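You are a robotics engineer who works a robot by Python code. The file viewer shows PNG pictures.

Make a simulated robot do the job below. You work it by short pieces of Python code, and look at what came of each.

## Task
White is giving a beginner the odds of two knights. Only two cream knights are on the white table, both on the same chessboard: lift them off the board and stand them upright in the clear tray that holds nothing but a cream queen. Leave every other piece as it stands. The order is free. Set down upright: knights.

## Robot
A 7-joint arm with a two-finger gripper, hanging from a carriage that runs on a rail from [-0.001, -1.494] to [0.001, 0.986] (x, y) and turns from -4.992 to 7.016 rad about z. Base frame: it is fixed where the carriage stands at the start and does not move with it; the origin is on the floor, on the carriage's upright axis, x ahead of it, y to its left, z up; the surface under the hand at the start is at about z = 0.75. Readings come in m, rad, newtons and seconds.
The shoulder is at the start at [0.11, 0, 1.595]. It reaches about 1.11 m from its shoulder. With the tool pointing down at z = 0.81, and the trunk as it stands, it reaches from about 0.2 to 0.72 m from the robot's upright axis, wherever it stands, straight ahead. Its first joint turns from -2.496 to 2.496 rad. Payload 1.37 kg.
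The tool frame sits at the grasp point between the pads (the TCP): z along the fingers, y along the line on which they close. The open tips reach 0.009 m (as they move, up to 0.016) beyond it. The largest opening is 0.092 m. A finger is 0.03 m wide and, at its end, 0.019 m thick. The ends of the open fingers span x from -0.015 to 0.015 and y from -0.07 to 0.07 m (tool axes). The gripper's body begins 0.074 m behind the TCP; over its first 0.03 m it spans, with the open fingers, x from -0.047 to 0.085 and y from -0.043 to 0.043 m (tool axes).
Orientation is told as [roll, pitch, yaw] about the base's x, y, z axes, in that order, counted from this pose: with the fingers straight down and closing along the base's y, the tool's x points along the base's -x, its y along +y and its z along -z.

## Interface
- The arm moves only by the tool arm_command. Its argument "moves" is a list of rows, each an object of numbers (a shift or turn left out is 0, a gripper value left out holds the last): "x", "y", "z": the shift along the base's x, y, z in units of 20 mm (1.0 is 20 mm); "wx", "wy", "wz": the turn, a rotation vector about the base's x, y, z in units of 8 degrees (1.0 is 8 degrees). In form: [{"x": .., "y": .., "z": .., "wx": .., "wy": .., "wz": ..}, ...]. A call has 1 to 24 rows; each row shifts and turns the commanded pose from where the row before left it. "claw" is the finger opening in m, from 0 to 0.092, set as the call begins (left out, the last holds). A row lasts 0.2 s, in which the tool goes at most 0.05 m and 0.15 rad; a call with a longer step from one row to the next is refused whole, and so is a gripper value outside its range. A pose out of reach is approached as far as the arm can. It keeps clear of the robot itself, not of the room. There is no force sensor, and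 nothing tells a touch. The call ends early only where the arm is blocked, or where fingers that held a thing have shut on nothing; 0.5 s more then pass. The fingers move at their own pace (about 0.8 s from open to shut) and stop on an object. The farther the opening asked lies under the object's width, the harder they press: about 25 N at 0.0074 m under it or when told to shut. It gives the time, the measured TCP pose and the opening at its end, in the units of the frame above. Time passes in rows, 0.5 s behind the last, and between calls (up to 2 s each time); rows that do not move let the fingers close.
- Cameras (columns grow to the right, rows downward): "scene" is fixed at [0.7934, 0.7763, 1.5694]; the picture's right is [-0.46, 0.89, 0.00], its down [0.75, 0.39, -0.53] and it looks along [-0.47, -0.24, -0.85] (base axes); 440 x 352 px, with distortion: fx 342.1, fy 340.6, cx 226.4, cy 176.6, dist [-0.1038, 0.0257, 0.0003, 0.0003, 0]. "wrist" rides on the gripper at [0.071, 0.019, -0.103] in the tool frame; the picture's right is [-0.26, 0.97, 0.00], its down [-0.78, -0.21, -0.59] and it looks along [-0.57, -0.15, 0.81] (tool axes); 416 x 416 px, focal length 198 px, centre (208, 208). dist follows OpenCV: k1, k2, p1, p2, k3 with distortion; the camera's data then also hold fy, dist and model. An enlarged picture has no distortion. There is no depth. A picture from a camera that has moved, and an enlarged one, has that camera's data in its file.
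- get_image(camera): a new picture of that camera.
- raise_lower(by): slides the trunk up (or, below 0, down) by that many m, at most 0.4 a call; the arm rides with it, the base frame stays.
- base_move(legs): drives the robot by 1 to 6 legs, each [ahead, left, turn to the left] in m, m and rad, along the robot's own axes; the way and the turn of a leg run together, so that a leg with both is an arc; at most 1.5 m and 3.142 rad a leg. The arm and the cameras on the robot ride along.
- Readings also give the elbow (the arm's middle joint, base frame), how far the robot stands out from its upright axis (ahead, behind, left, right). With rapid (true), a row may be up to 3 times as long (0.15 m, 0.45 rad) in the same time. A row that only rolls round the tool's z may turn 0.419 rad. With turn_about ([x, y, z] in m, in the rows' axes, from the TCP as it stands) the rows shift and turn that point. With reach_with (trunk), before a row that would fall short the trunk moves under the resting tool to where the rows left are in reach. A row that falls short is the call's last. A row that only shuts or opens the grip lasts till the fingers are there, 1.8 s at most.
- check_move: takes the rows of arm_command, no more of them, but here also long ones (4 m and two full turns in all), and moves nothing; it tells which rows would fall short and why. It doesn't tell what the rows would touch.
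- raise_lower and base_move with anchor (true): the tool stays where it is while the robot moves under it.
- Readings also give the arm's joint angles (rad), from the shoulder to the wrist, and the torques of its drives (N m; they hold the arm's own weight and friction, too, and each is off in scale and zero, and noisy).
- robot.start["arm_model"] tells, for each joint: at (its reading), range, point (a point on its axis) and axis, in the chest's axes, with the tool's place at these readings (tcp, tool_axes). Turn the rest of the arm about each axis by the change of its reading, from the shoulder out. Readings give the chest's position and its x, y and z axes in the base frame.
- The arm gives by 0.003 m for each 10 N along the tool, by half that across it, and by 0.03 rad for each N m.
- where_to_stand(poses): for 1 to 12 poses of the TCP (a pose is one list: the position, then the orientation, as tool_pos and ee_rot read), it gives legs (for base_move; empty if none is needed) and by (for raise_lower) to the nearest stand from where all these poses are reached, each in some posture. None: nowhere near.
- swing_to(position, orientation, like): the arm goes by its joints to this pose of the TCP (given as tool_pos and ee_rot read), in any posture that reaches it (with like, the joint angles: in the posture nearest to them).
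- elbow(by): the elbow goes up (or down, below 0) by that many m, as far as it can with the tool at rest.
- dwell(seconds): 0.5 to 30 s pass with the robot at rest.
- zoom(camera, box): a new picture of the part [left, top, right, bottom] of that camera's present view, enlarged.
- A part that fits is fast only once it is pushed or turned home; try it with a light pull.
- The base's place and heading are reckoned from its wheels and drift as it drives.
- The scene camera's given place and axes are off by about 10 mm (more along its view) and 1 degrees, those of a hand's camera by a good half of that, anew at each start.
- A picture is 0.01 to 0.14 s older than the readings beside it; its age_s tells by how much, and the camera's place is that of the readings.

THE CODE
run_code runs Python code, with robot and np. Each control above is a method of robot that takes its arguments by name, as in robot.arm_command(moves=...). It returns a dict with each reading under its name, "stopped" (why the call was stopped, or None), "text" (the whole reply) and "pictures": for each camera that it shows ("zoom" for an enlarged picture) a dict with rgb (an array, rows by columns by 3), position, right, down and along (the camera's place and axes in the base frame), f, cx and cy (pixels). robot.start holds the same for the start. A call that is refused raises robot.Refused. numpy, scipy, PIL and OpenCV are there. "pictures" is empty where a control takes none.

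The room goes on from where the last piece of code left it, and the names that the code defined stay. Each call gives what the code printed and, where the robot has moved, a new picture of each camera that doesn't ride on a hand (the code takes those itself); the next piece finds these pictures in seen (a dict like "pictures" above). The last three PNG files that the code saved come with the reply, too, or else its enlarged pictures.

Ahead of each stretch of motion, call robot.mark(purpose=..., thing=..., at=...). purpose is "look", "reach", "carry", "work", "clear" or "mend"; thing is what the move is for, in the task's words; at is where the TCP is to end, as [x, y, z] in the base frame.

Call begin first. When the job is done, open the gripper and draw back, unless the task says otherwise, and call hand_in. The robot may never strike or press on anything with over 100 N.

Request:
begin()

```text
The code runs in /workdir/runs/start0.
time: 0.0
tool_pos: [0.1046, 0.6572, 1.0062]
ee_rot: [0.0, 0.001, 0.0]
grip_width: 0.0915
joint angles: [-1.143, 0.34, -0.312, 0.173, -0.319, -0.597, 1.623]
joint torques: [-0.62, 19.93, -4.35, 5.57, 0.05, 0.13, -0.13]
elbow: [0.1177, 0.4303, 1.274]
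trunk travel left (down, up): [-0.427, 0.154]
robot x, y, heading: [-0.0008, -0.0008, 0.004]
stands out: [0.342, 0.14, 0.728, 0.102]
chest position: [-0.001, 0.0005, 1.5103]
chest axes: [[1.0, 0.0, 0.0], [0.0, 1.0, 0.0], [0.0, 0.0, 1.0]]
at 0 s; pictures: scene
```

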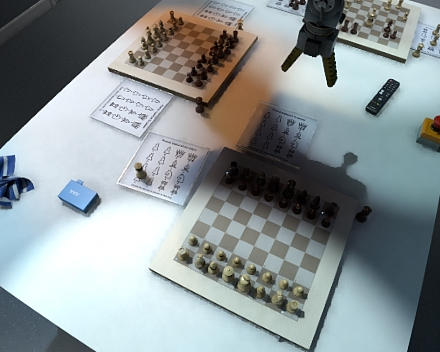

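```python
from PIL import Image
import json
print({k:v for k,v in robot.start.items() if k not in('pictures','text')})
def save(p,name,scale=1):
    im=Image.fromarray(np.asarray(p['rgb']).astype(np.uint8))
    if scale!=1: im=im.resize((int(im.width*scale),int(im.height*scale)),Image.LANCZOS)
    im.save(name)
r=robot.get_image(camera='scene'); S=r['pictures']['scene']
print({k:v for k,v in S.items() if k!='rgb'})
save(S,'scene.png',2.5)
r=robot.get_image(camera='wrist'); W=r['pictures']['wrist']
print({k:v for k,v in W.items() if k!='rgb'})
save(W,'wrist.png',2)
r=robot.zoom(camera='scene',box=[160,205,330,341]); Z=r['pictures']['zoom']
print({k:v for k,v in Z.items() if k!='rgb'},Z['rgb'].shape)
save(Z,'z.png',2)
```

```text
{'stopped': None, 'time': 0.0, 'tool_pos': [0.1046, 0.6572, 1.0062], 'ee_rot': [0.0, 0.001, 0.0], 'grip_width': 0.0915, 'joint angles': [-1.143, 0.34, -0.312, 0.173, -0.319, -0.597, 1.623], 'joint torques': [-0.62, 19.93, -4.35, 5.57, 0.05, 0.13, -0.13], 'elbow': [0.1177, 0.4303, 1.274], 'trunk travel left (down, up)': [-0.427, 0.154], 'robot x, y, heading': [-0.0008, -0.0008, 0.004], 'stands out': [0.342, 0.14, 0.728, 0.102], 'chest position': [-0.001, 0.0005, 1.5103], 'chest axes': [[1.0, 0.0, 0.0], [0.0, 1.0, 0.0], [0.0, 0.0, 1.0]], 'arm_model': {'at': [-1.14302, 0.33999, -0.31259, 0.17331, -0.3194, -0.59673, 1.62246], 'range': [[-2.46091, 2.46091], [-0.41888, 0.64577], [-0.62832, 0.62832], [-0.29671, 0.64577], [-2.86234, 2.86234], [-0.68068, 0.68068], [-3.00197, 3.00197]], 'point': [[0.11, 0.0, 0.085], [0.1372, 0.0597, -0.1173], [0.1652, 0.1716, -0.1869], [0.1165, 0.4297, -0.238], [0.113, 0.4962, -0.2231], [0.1047, 0.6571, -0.2913], [0.1047, 0.6572, -0.3513]], 'axis': [[0.0, 0.0, -1.0], [2.7296, -1.2446, 0.0], [-0.4341, -0.9522, -1.7044], [3.7786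, 0.4701, -1.2251], [-0.0505, 0.9746, 0.2181], [2.996, 0.1553, 0.0003], [0.0001, 0.0003, -1.0]], 'slides': [False, False, False, False, False, False, False], 'tcp': [0.1047, 0.6572, -0.5043], 'tool_axes': [[-1.0, -0.0001, -0.0001], [-0.0001, 1.0, 0.0003], [0.0001, 0.0003, -1.0]]}}
{'position': array([0.7934, 0.7763, 1.5694]), 'right': array([-0.464 ,  0.8859,  0.    ]), 'down': array([ 0.7536,  0.3947, -0.5257]), 'along': array([-0.4657, -0.2439, -0.8507]), 'f': 342.1, 'cx': 226.4, 'cy': 176.6, 'fy': 340.6, 'dist': array([-0.1038,  0.0257,  0.0003,  0.0003,  0.    ]), 'model': 'radial', 'age_s': 0.088}
{'position': array([0.0344, 0.6756, 1.1084]), 'right': array([0.2626, 0.9649, 0.0015]), 'down': array([ 0.7791, -0.213 ,  0.5897]), 'along': array([ 0.5694, -0.1537, -0.8076]), 'f': 197.9, 'cx': 208.0, 'cy': 208.0, 'age_s': 0.036}
{'position': array([0.7934, 0.7763, 1.5694]), 'right': array([-0.464 ,  0.8859,  0.    ]), 'down': array([ 0.7536,  0.3947, -0.5257]), 'along': array([-0.4657, -0.2439, -0.8507]), 'f': 844.5, 'cx': 172.0, 'cy': -70.6, 'age_s': 0.088} (351, 440, 3)
at 0 s; pictures: scene.png, wrist.png, z.png
```

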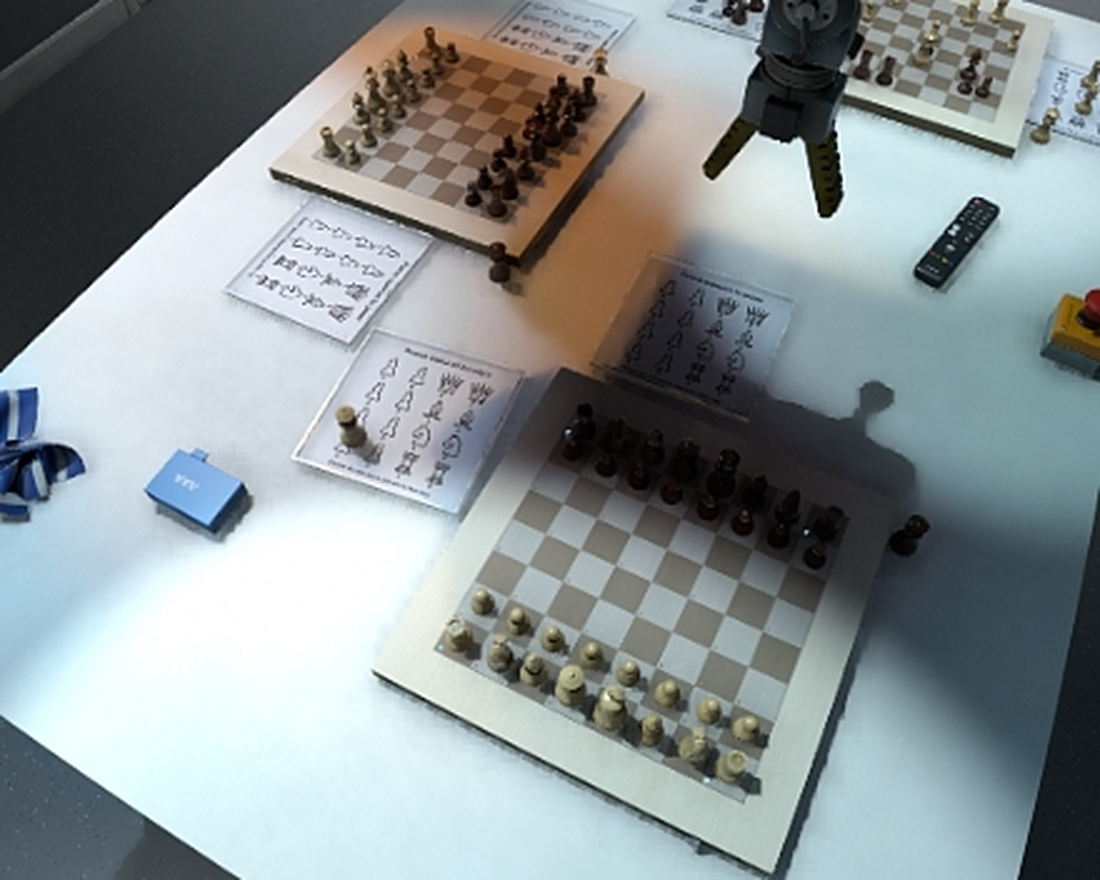

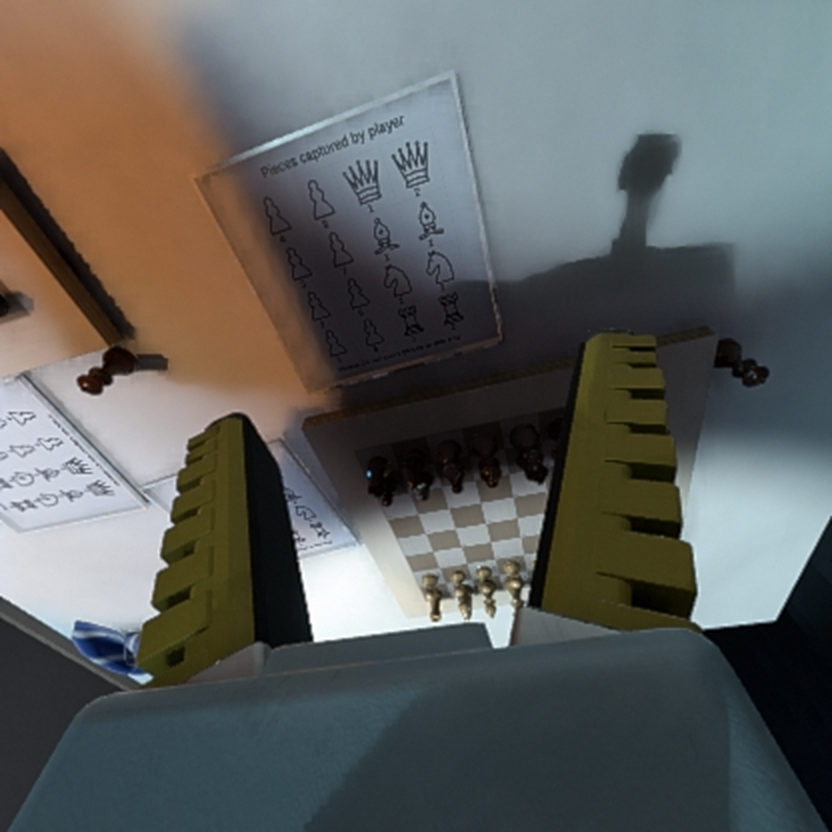

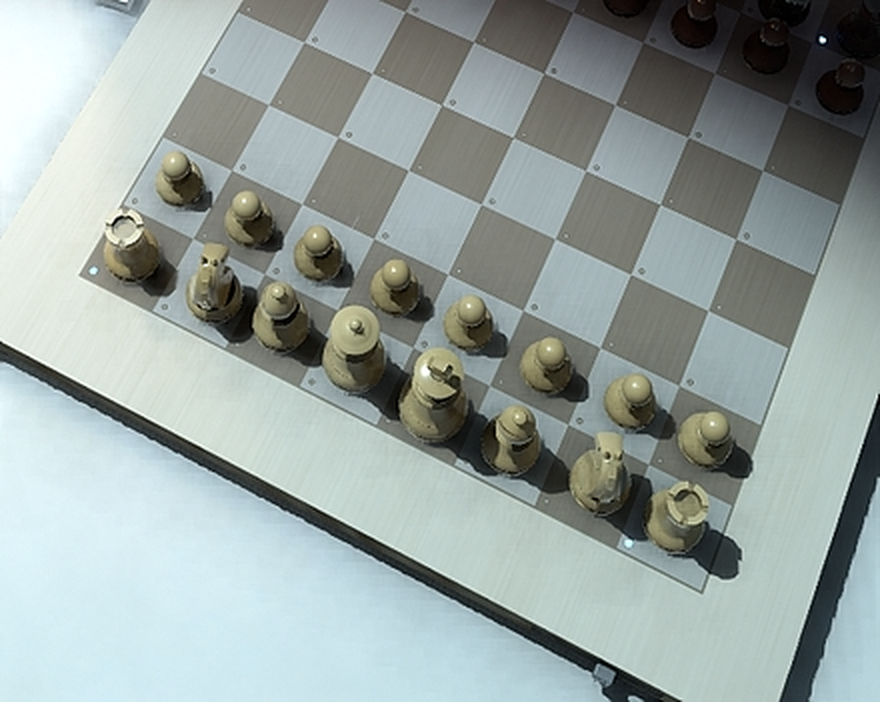

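```python
def zoom(cam,box,name=None,scale=2):
    r=robot.zoom(camera=cam,box=box); Z=r['pictures']['zoom']
    if name: save(Z,name,scale)
    return Z
Zt=zoom('scene',[110,125,215,209],'zt.png')
Zb=zoom('scene',[100,0,270,136],'zb.png')
Zc=zoom('scene',[260,0,440,144],'zc.png')
```

```text
at 0 s; pictures: zt.png, zb.png, zc.png
```

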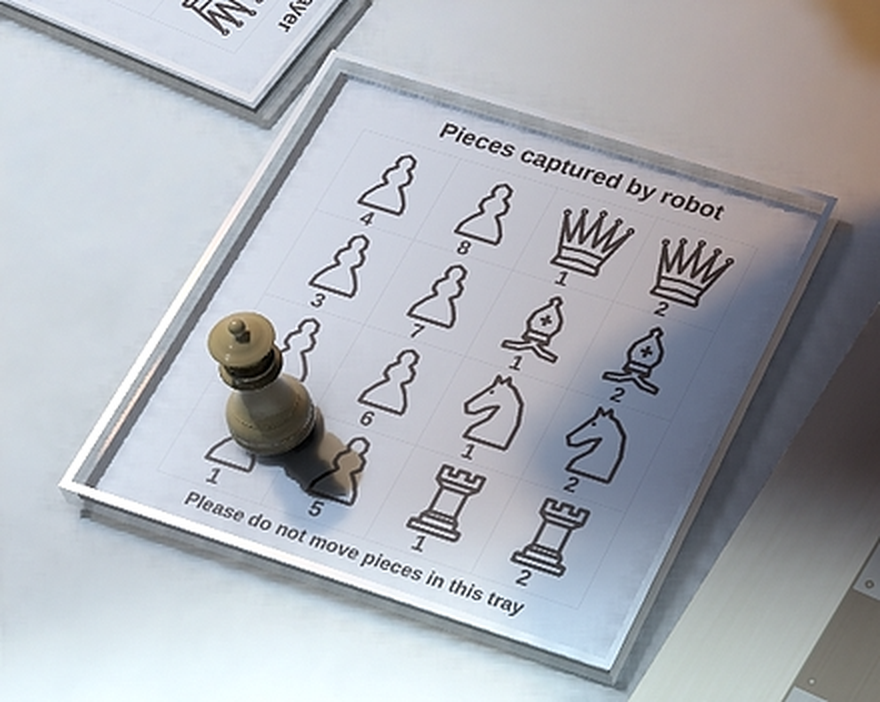

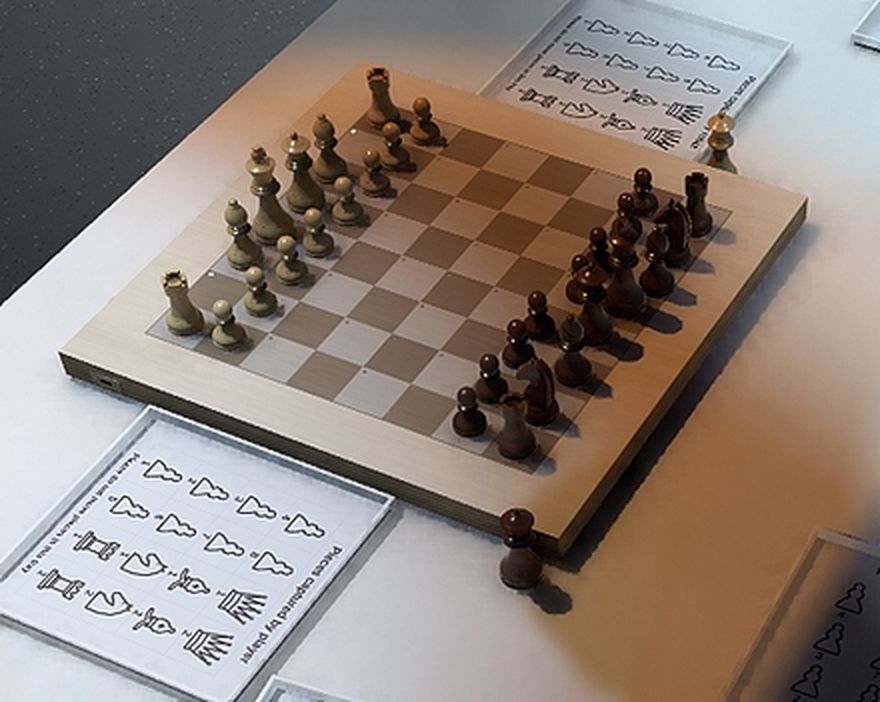

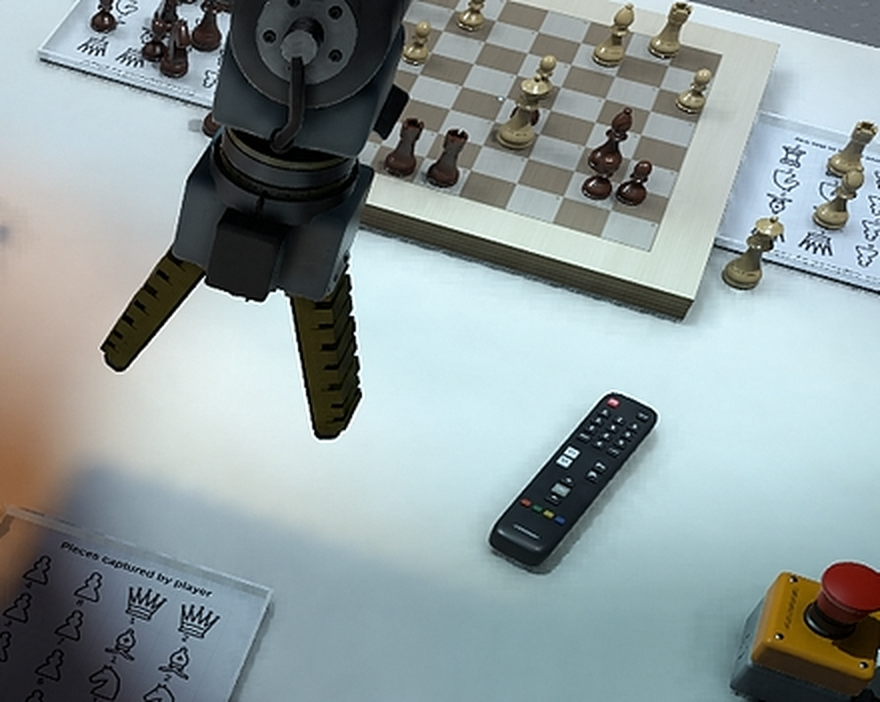

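```python
Zq=zoom('scene',[105,143,178,201],'zq.png')
Zk1=zoom('scene',[165,228,238,286],'zk1.png')
Zk2=zoom('scene',[240,268,313,326],'zk2.png')
```

```text
at 0 s; pictures: zq.png, zk1.png, zk2.png
```

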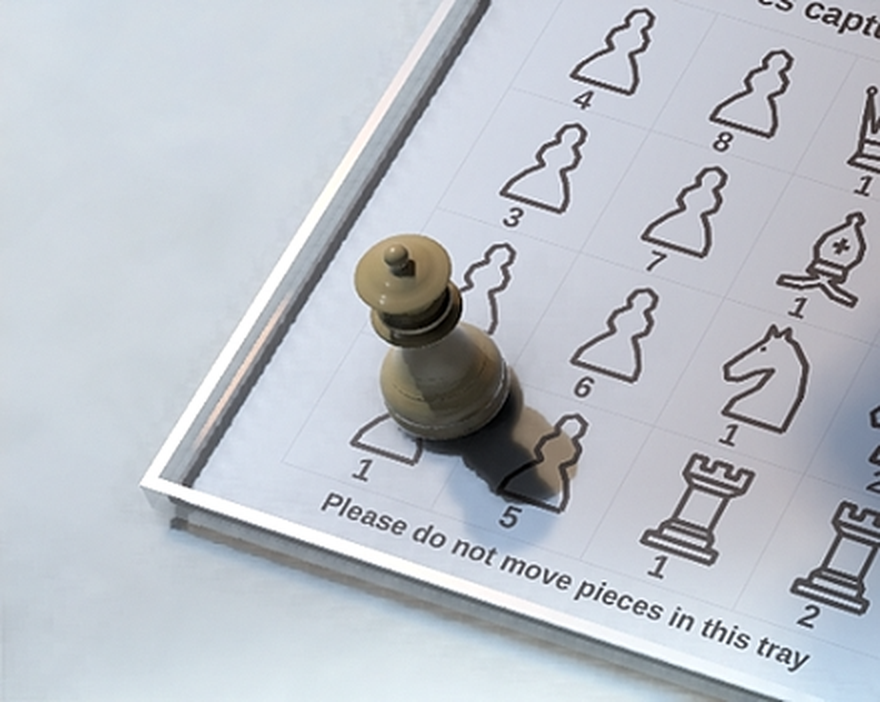

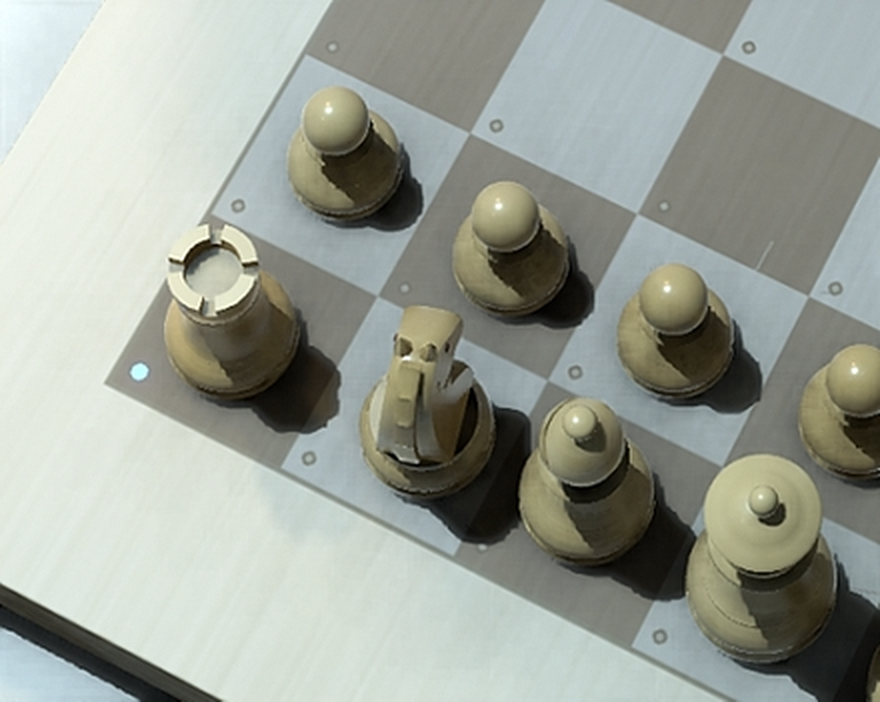

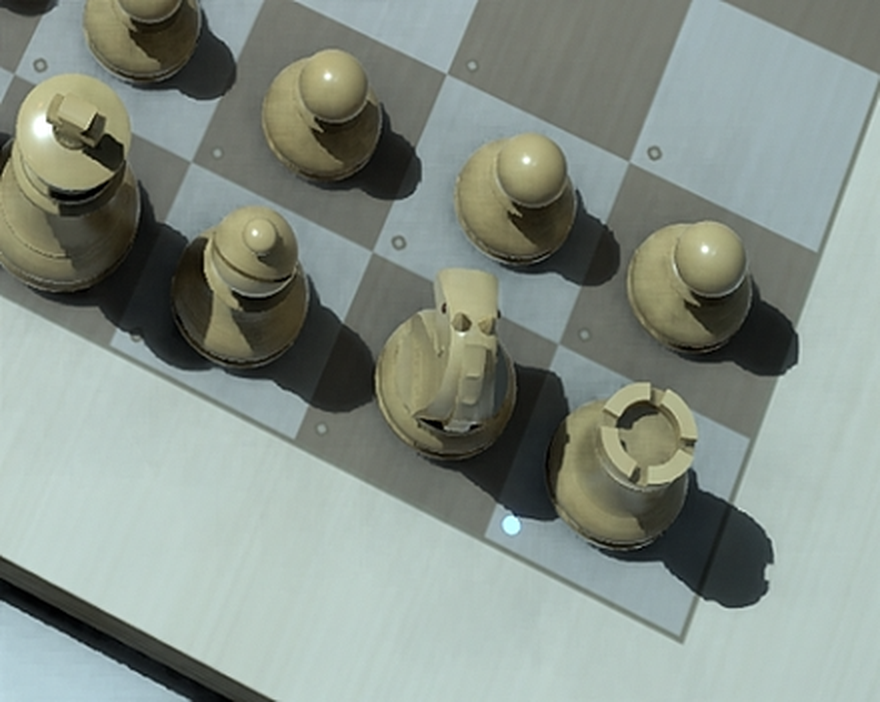

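```python
import cv2
def ray(P,u,v):
    fx=P['f'];fy=P.get('fy',fx)
    if P.get('dist') is not None:
        K=np.array([[fx,0,P['cx']],[0,fy,P['cy']],[0,0,1.]])
        x,y=cv2.undistortPoints(np.array([[[u,v]]],float),K,np.array(P['dist'],float))[0,0]
    else: x=(u-P['cx'])/fx;y=(v-P['cy'])/fy
    d=np.array(P['along'])+x*np.array(P['right'])+y*np.array(P['down'])
    return np.array(P['position'],float),d/np.linalg.norm(d)
def hit(P,u,v,z):
    o,d=ray(P,u,v); return o+d*(z-o[2])/d[2]
def proj(P,X):
    X=np.asarray(X,float)-P['position']
    c=np.stack([X@P['right'],X@P['down'],X@P['along']],-1)
    x=c[...,0]/c[...,2];y=c[...,1]/c[...,2]
    if P.get('dist') is not None:
        k1,k2,p1,p2,k3=P['dist'];r2=x*x+y*y;s=1+k1*r2+k2*r2**2+k3*r2**3
        x,y=x*s+2*p1*x*y+p2*(r2+2*x*x),y*s+p1*(r2+2*y*y)+2*p2*x*y
    return np.stack([P['f']*x+P['cx'],P.get('fy',P['f'])*y+P['cy']],-1)
def tri(rs):
    A=np.zeros((3,3));b=np.zeros(3)
    for o,d in rs:
        M=np.eye(3)-np.outer(d,d);A+=M;b+=M@o
    X=np.linalg.solve(A,b)
    return X,[np.linalg.norm(np.cross(X-o,d)) for o,d in rs]
np.set_printoptions(precision=4,suppress=True)
for n,(u,v) in dict(a1=(80,274),h1=(703,591)).items():
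    print(n,hit(Z,u/2,v/2,0.77))
print('K1 base',hit(Zk1,427/2,428/2,0.78),'K2 base',hit(Zk2,445/2,382/2,0.78))
print('tray',[hit(Zt,u/2,v/2,0.76) for u,v in[(60,487),(335,50),(838,195),(610,672)]])
print('queen',hit(Zt,270/2,415/2,0.76))
# shared points
for n,a,b in [('bd corner L',(561/2.5,367/2.5),(303/2,426/2)),('bd corner R',(897/2.5,503/2.5),(716/2,337/2)),('tray2 a',(650/2.5,253/2.5),(192/2,178/2)),('tray2 b',(796/2.5,298/2.5),(455/2,71/2))]:
    print(n,tri([ray(S,*a),ray(W,*b)]))
Zf=zoom('scene',[190,0,263,58],'zf.png')
Zall=zoom('scene',[140,140,370,352],'zall.png')
Zw=zoom('wrist',[140,190,290,340],'zw.png')
```

```text
a1 [0.6238 0.5435 0.77  ]
h1 [0.6173 0.8619 0.77  ]
K1 base [0.6047 0.6078 0.78  ] K2 base [0.5981 0.8031 0.78  ]
tray [array([0.5115, 0.284 , 0.76  ]), array([0.3125, 0.2586, 0.76  ]), array([0.2843, 0.4561, 0.76  ]), array([0.4851, 0.4837, 0.76  ])]
queen [0.4554 0.3299 0.76  ]
bd corner L (array([0.26  , 0.4879, 0.7598]), [np.float64(0.002904718662174762), np.float64(0.002904718662174796)])
bd corner R (array([0.2589, 0.899 , 0.7704]), [np.float64(0.0031171813368743675), np.float64(0.0031171813368741945)])
tray2 a (array([0.0196, 0.4957, 0.7357]), [np.float64(0.0029424950043160434), np.float64(0.002942495004316006)])
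tray2 b (array([0.0125, 0.7052, 0.7458]), [np.float64(0.005325987030540889), np.float64(0.005325987030540806)])
at 0 s; pictures: zf.png, zall.png, zw.png
```

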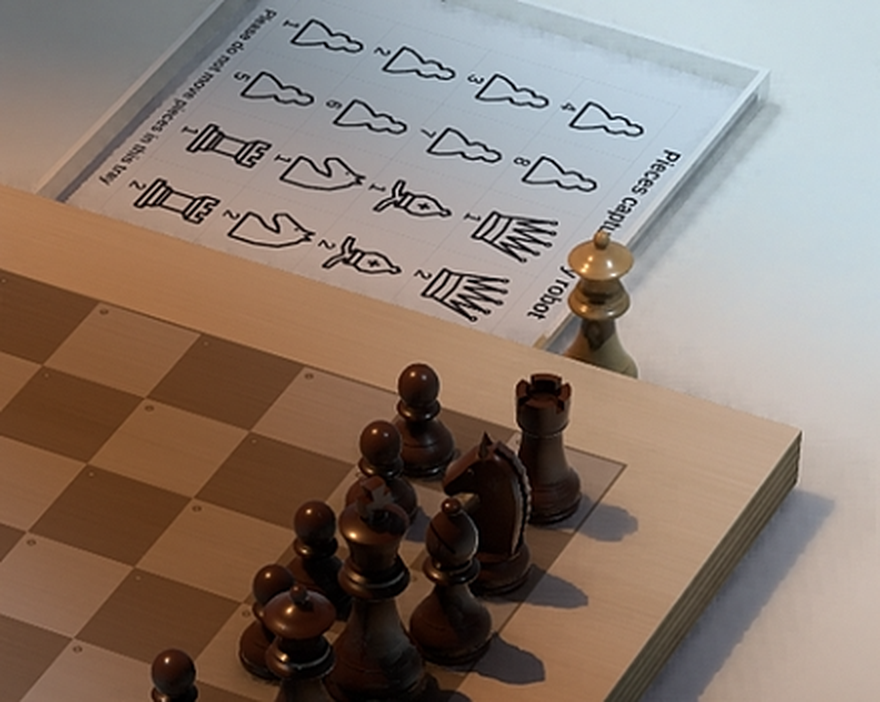

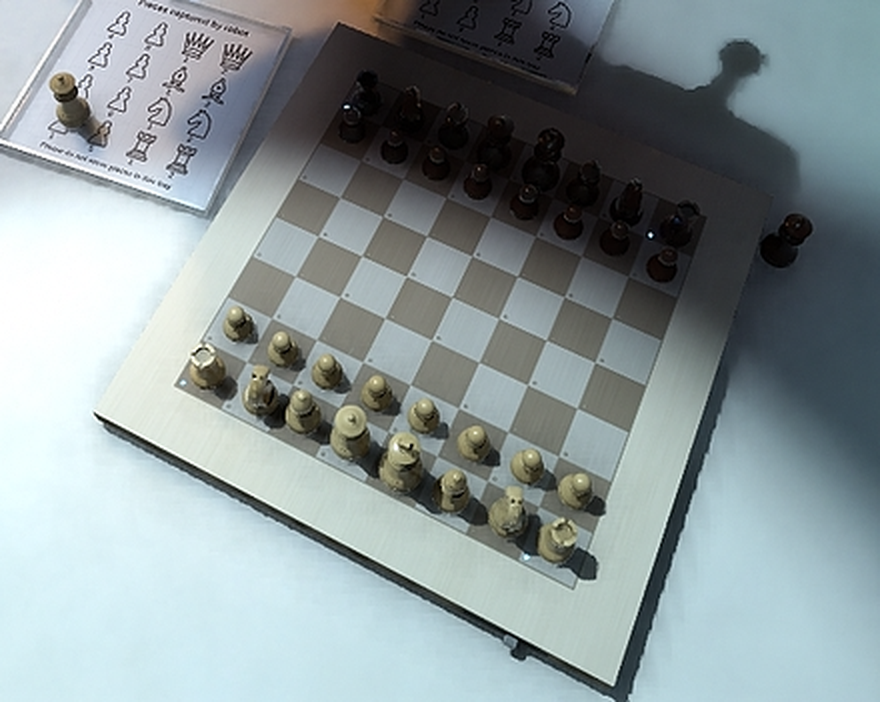

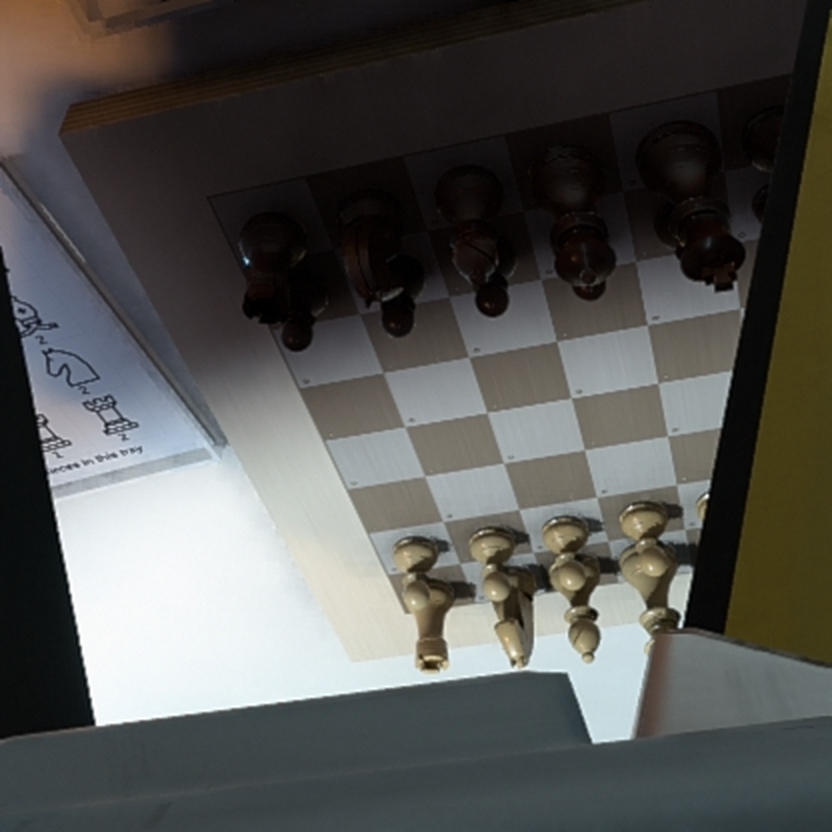

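```python
from scipy.optimize import least_squares
from scipy.spatial.transform import Rotation as Rot
# board frame: i along files (a->h, ~+y), j along ranks (1->8, ~ -x)
a1=hit(Z,40,137,0.765);h1=hit(Z,703/2,591/2,0.765)
ei=(h1-a1)/8;ej=np.cross([0,0,1],ei)
print(a1,ei,ej)
def G0(i,j): return a1+i*ei+j*ej
def corners(P,G,win=5,ijs=None,tol=4):
    g=cv2.cvtColor(np.asarray(P['rgb']).astype(np.uint8),cv2.COLOR_RGB2GRAY)
    gf=cv2.GaussianBlur(g.astype(np.float32),(0,0),0.7)
    out={}
    H,Wd=g.shape
    for i in range(1,8):
        for j in range(1,8):
            p=G(i,j)
            if not(win+4<p[0]<Wd-win-4 and win+4<p[1]<H-win-4): continue
            q=cv2.cornerSubPix(gf,np.array([[p]],np.float32),(win,win),(-1,-1),(3,50,0.001))[0,0]
            if np.linalg.norm(q-p)>tol or np.linalg.norm(q-p)==0: continue
            du=G(i+.5,j)-G(i-.5,j);dv=G(i,j+.5)-G(i,j-.5)
            vals=[]
            for a,b in[(1,1),(-1,-1),(1,-1),(-1,1)]:
                vv=[cv2.getRectSubPix(gf,(1,1),tuple(map(float,q+a*du*s+b*dv*t)))[0,0] for s,t in[(.07,.07),(.07,.2),(.2,.07)]]
                vals.append(vv)
            vals=np.array(vals);A=vals[:2].ravel();B=vals[2:].ravel()
            if (i+j)%2: A,B=B,A
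            c=B.mean()-A.mean()
            if c>4 and max(A.std(),B.std())<0.25*c: out[(i,j)]=q.astype(float)
    return out
Zs=[zoom('scene',b) for b in ([170,195,260,267],[240,220,330,292],[205,165,295,237],[255,185,345,257])]+[Zk1,Zk2]
obsS=[(P,corners(P,lambda i,j:proj(P,G0(i,j)),win=6,tol=9)) for P in Zs]
print([len(o) for _,o in obsS])
def fitboard(obs,p0,s=0.04):
    def res(p):
        R=Rot.from_rotvec(p[3:]).as_matrix();r=[]
        for P,o in obs:
            for (i,j),q in o.items(): r+=list(proj(P,p[:3]+R@np.array([-j*s,i*s,0]))-q-0.5)
        return np.array(r)
    f=least_squares(res,p0,loss='soft_l1',f_scale=0.5); return f.x,res(f.x)
pS,r=fitboard(obsS,np.r_[a1,0,0,0.02]);print(pS,r.std(),np.abs(r).max())
Hm=cv2.findHomography(np.array([[0,8],[1,5],[3,3],[4,6],[0,0],[1,3]],float),np.array([[208,197],[385,373],[597,497],[648,324],[406,613],[427,476]],float)/2)[0]
def HG(Hm): 
    def G(i,j):
        v=Hm@[i,j,1];return v[:2]/v[2]
    return G
oW=corners(Zw,HG(Hm),win=4);print(len(oW))
pW,r=fitboard([(Zw,oW)],pS);print(pW,r.std())
```

```text
[0.6227 0.5421 0.765 ] [-0.0008  0.04    0.    ] [-0.04   -0.0008  0.    ]
[14, 17, 10, 7, 5, 4]
[ 0.6218  0.5418  0.7616  0.0023 -0.0097  0.0188] 0.15961252127722614 0.46829653221993794
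0
numpy/_core/_methods.py:222: RuntimeWarning: Degrees of freedom <= 0 for slice
  ret = _var(a, axis=axis, dtype=dtype, out=out, ddof=ddof,
numpy/_core/_methods.py:180: RuntimeWarning: invalid value encountered in divide
  arrmean = um.true_divide(arrmean, div, out=arrmean,
numpy/_core/_methods.py:214: RuntimeWarning: invalid value encountered in scalar divide
  ret = ret.dtype.type(ret / rcount)
[ 0.6218  0.5418  0.7616  0.0023 -0.0097  0.0188] nan
at 0 s; pictures: 015_zoom.png, 016_zoom.png, 017_zoom.png
```

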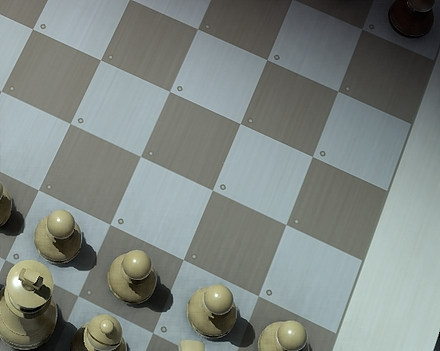

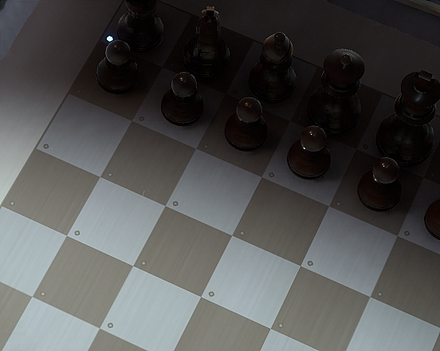

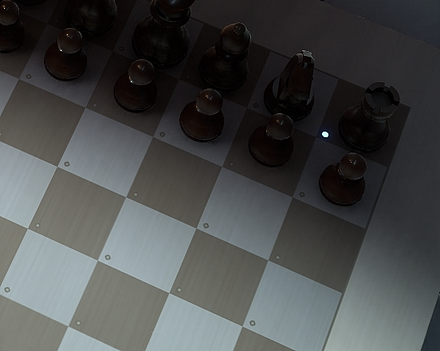

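```python
def BP(p,i,j,h=0,s=0.04): return p[:3]+Rot.from_rotvec(p[3:]).as_matrix()@np.array([-j*s,i*s,h])
def overlay(P,pts,name,scale=2,gamma=1.0,labels=None):
    im=np.asarray(P['rgb']).astype(float)/255
    im=cv2.resize((im**gamma*255).astype(np.uint8),None,fx=scale,fy=scale,interpolation=cv2.INTER_CUBIC)
    for k,X in enumerate(pts):
        u=proj(P,X)*scale
        if np.all(np.abs(u)<1e4):
            cv2.circle(im,(int(u[0]),int(u[1])),2 if labels else 1,(255,0,0),-1)
            if labels: cv2.putText(im,labels[k],(int(u[0])+3,int(u[1])-3),0,0.4,(0,255,0))
    Image.fromarray(im).save(name)
ij=[(i,j) for i in range(9) for j in range(9)]
overlay(Zw,[BP(pS,*a) for a in ij],'o.png',gamma=0.7,labels=[f'{i}{j}' for i,j in ij])
```

```text
at 0 s; pictures: o.png
```

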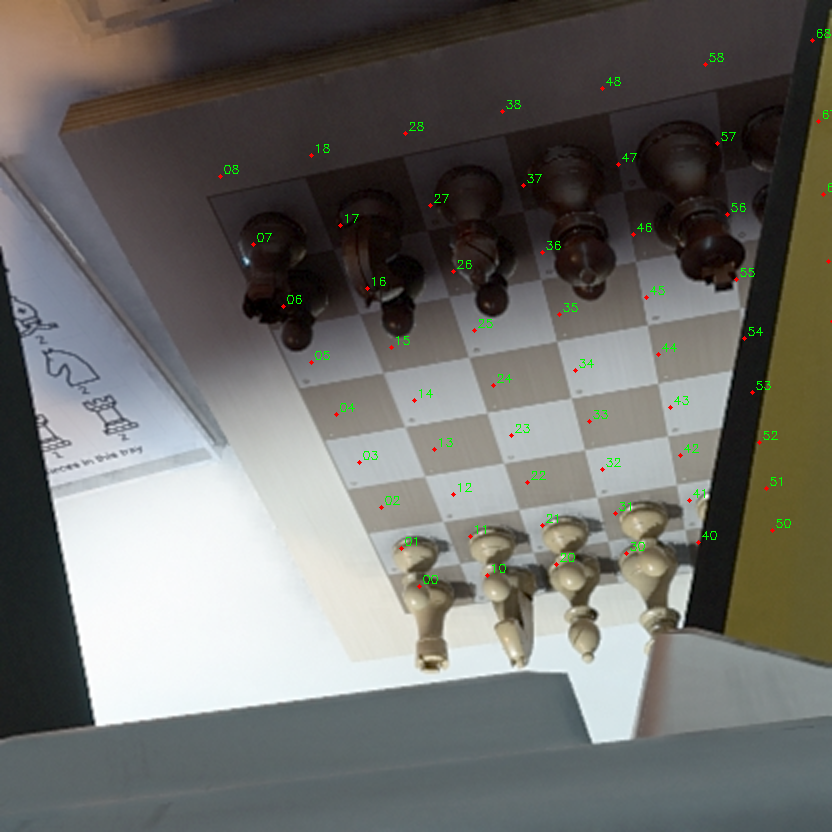

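```python
Hm=cv2.findHomography(np.array([[0,8],[1,5],[3,2],[4,5],[0,0],[1,3]],float),np.array([[208,197],[385,373],[597,497],[648,324],[406,613],[427,476]],float)/2)[0]
oW=corners(Zw,HG(Hm),win=4);print(len(oW))
oW[(0,8)]=np.array([208,197])/2-.5; oW[(0,0)]=np.array([406,613])/2-.5
pW,r=fitboard([(Zw,oW)],pS);print(pW,r.std())
R0=np.diag([-1.,1,-1])
def toolR(e): return Rot.from_euler('xyz',e).as_matrix()@R0
def corr(P,d):
    # correction given in camera axes
    R=np.stack([P['right'],P['down'],P['along']],1)
    R2=R@Rot.from_rotvec(d[3:]).as_matrix()
    Q=dict(P);Q['position']=np.array(P['position'])+R@d[:3];Q['right'],Q['down'],Q['along']=R2.T
    return Q
obsW=[(Zw,oW)]
def Bd(x,i,j,h=0):
    c,s_=np.cos(x[3]),np.sin(x[3]);s=x[4]
    return x[:3]+np.array([-j*s*c-i*s*s_,-j*s*s_+i*s*c,h])
def BA(extra=None):
    def res(x):
        r=[]
        for obs,d,sg in((obsS,x[5:11],0.3),(obsW,x[11:17],0.4)):
            for P,o in obs:
                Q=corr(P,d)
                if not o: continue
                X=np.array([Bd(x,i,j) for i,j in o]);q=np.array(list(o.values()))
                r+=list(((proj(Q,X)-q-0.5)/sg).ravel())
        r+=list(x[5:8]/[.007,.007,.012])+list(x[8:11]/0.012)+list(x[11:14]/0.004)+list(x[14:17]/0.007)
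        if extra: r+=list(extra(x))
        return np.array(r)
    f=least_squares(res,np.r_[pS[:3],pS[5],0.04,np.zeros(12)],loss='soft_l1',f_scale=2,x_scale=0.01)
    C=np.linalg.inv(f.jac.T@f.jac)
    return f.x,np.sqrt(np.diag(C)),f.fun
X,sd,r=BA();print(X,sd,r.std())
cS=lambda P:corr(P,X[5:11]);cW=lambda P:corr(P,X[11:17])
Zw2=zoom('wrist',[200,270,270,340],'zw2.png')
Zkb=zoom('scene',[180,52,253,110],'zkb.png',2)
```

```text
20
[ 0.6161  0.5349  0.7795 -0.0006 -0.0048 -0.0012] 0.20311555402661277
[ 0.6116  0.5413  0.778   0.0058  0.0397 -0.002  -0.0057 -0.0053  0.0097
  0.0088  0.0098  0.0013 -0.0005  0.0014  0.0047  0.0035 -0.006 ] [0.007  0.0045 0.006  0.0058 0.0005 0.0052 0.0053 0.0098 0.0013 0.0032
 0.005  0.0037 0.004  0.0037 0.0017 0.0038 0.0049] 0.5319129137159551
at 0 s; pictures: zw2.png, zkb.png
```

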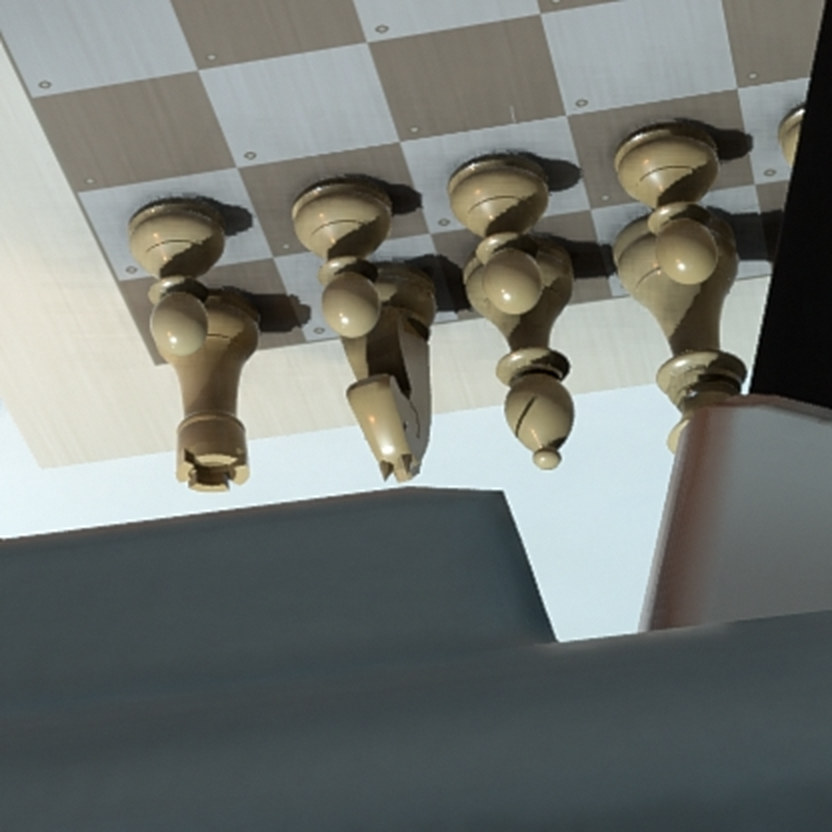

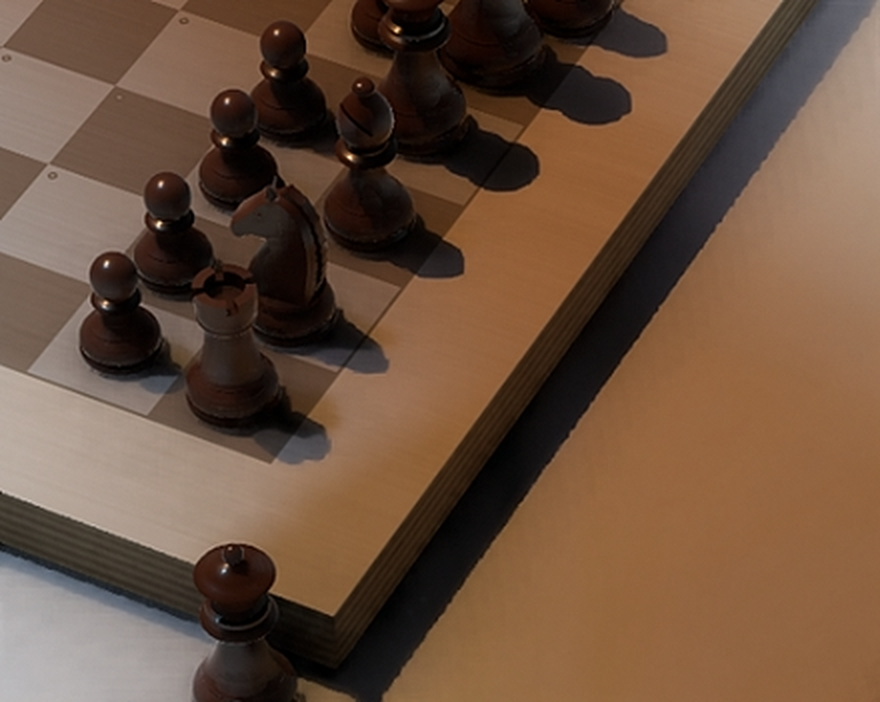

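```python
def T2(a,b,Pa=None,Pb=None):
    Xp,e=tri([ray(cS(Pa or Zk1),a[0]/2,a[1]/2),ray(cW(Pb or Zw2),b[0]/2,b[1]/2)])
    return Xp,(Xp-X[:3])*1000,round(e[0]*1000,2)
for n,a,b in [('rook top c',(212,270),(213,472)),('bishop ball',(579,422),(546,459)),('pawn a',(335,120),(179,323)),('pawn b',(505,215),(351,305)),('pawn c',(673,298),(511,282)),
  ('ear L',(402,342),(387,480)),('ear R',(427,348),(407,481)),('nose L',(406,306),(351,388)),('nose R',(456,312),(389,378))]:
    print(n,*T2(a,b))
zb=X[2]
def H(P,u,v,h): return (hit(cS(P),u/2,v/2,X[2]+h)-X[:3])*1000
print('k1 base',H(Zk1,360,428,.006),H(Zk1,495,428,.006),H(Zk1,427,430,.006))
print('k1 mane',H(Zk1,403,460,.02),H(Zk1,405,420,.045),H(Zk1,411,368,.055))
print('k2 base',H(Zk2,375,383,.006),H(Zk2,517,383,.006),H(Zk2,446,385,.006))
print('k2 ears',H(Zk2,462,320,.057),H(Zk2,489,323,.057),'nose',H(Zk2,441,270,.043),H(Zk2,496,274,.043))
print('rook h',H(Zk2,649,434,.054),'bish f',H(Zk2,260,235,.06),'pawn g',H(Zk2,532,170,.035))
Zg=zoom('scene',[265,10,365,90],'zg.png')
Zk1b=zoom('scene',[185,250,215,274],'zk1b.png')
Zk2b=zoom('scene',[262,286,292,310],'zk2b.png')
```

```text
rook top c [0.5927 0.5588 0.818 ] [-18.8318  17.4746  40.004 ] 0.0
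bishop ball [0.5894 0.6387 0.827 ] [-22.2059  97.3919  49.0735] 0.08
pawn a [0.5504 0.561  0.804 ] [-61.1667  19.6229  26.0393] 0.1
pawn b [0.5526 0.6017 0.8044] [-58.9498  60.3664  26.4265] 0.16
pawn c [0.5526 0.6395 0.8044] [-58.9391  98.2033  26.3964] 0.03
ear L [0.5908 0.601  0.8263] [-20.8026  59.6636  48.3512] 0.05
ear R [0.5899 0.6059 0.8275] [-21.6248  64.6152  49.5704] 0.22
nose L [0.5796 0.5952 0.8095] [-31.9745  53.8736  31.5146] 0.9
nose R [0.5764 0.6048 0.8101] [-35.1934  63.5107  32.1546] 1.01
k1 base [-12.918   51.2024   6.    ] [-25.1703  75.3079   6.    ] [-18.6428  63.3647   6.    ]
k1 mane [-7.7685 65.0791 20.    ] [-8.6174 66.9848 45.    ] [-15.3649  65.2571  55.    ]
k2 base [-16.6147 247.8092   6.    ] [-29.1552 272.4969   6.    ] [-22.5375 260.2948   6.    ]
k2 ears [-21.4271 256.7563  57.    ] [-23.1803 261.3854  57.    ] nose [-31.9319 250.2331  43.    ] [-35.9488 259.7611  43.    ]
rook h [-19.0116 294.7902  54.    ] bish f [-17.8124 217.5221  60.    ] pawn g [-59.6156 258.9369  35.    ]
at 0 s; pictures: zg.png, zk1b.png, zk2b.png
```

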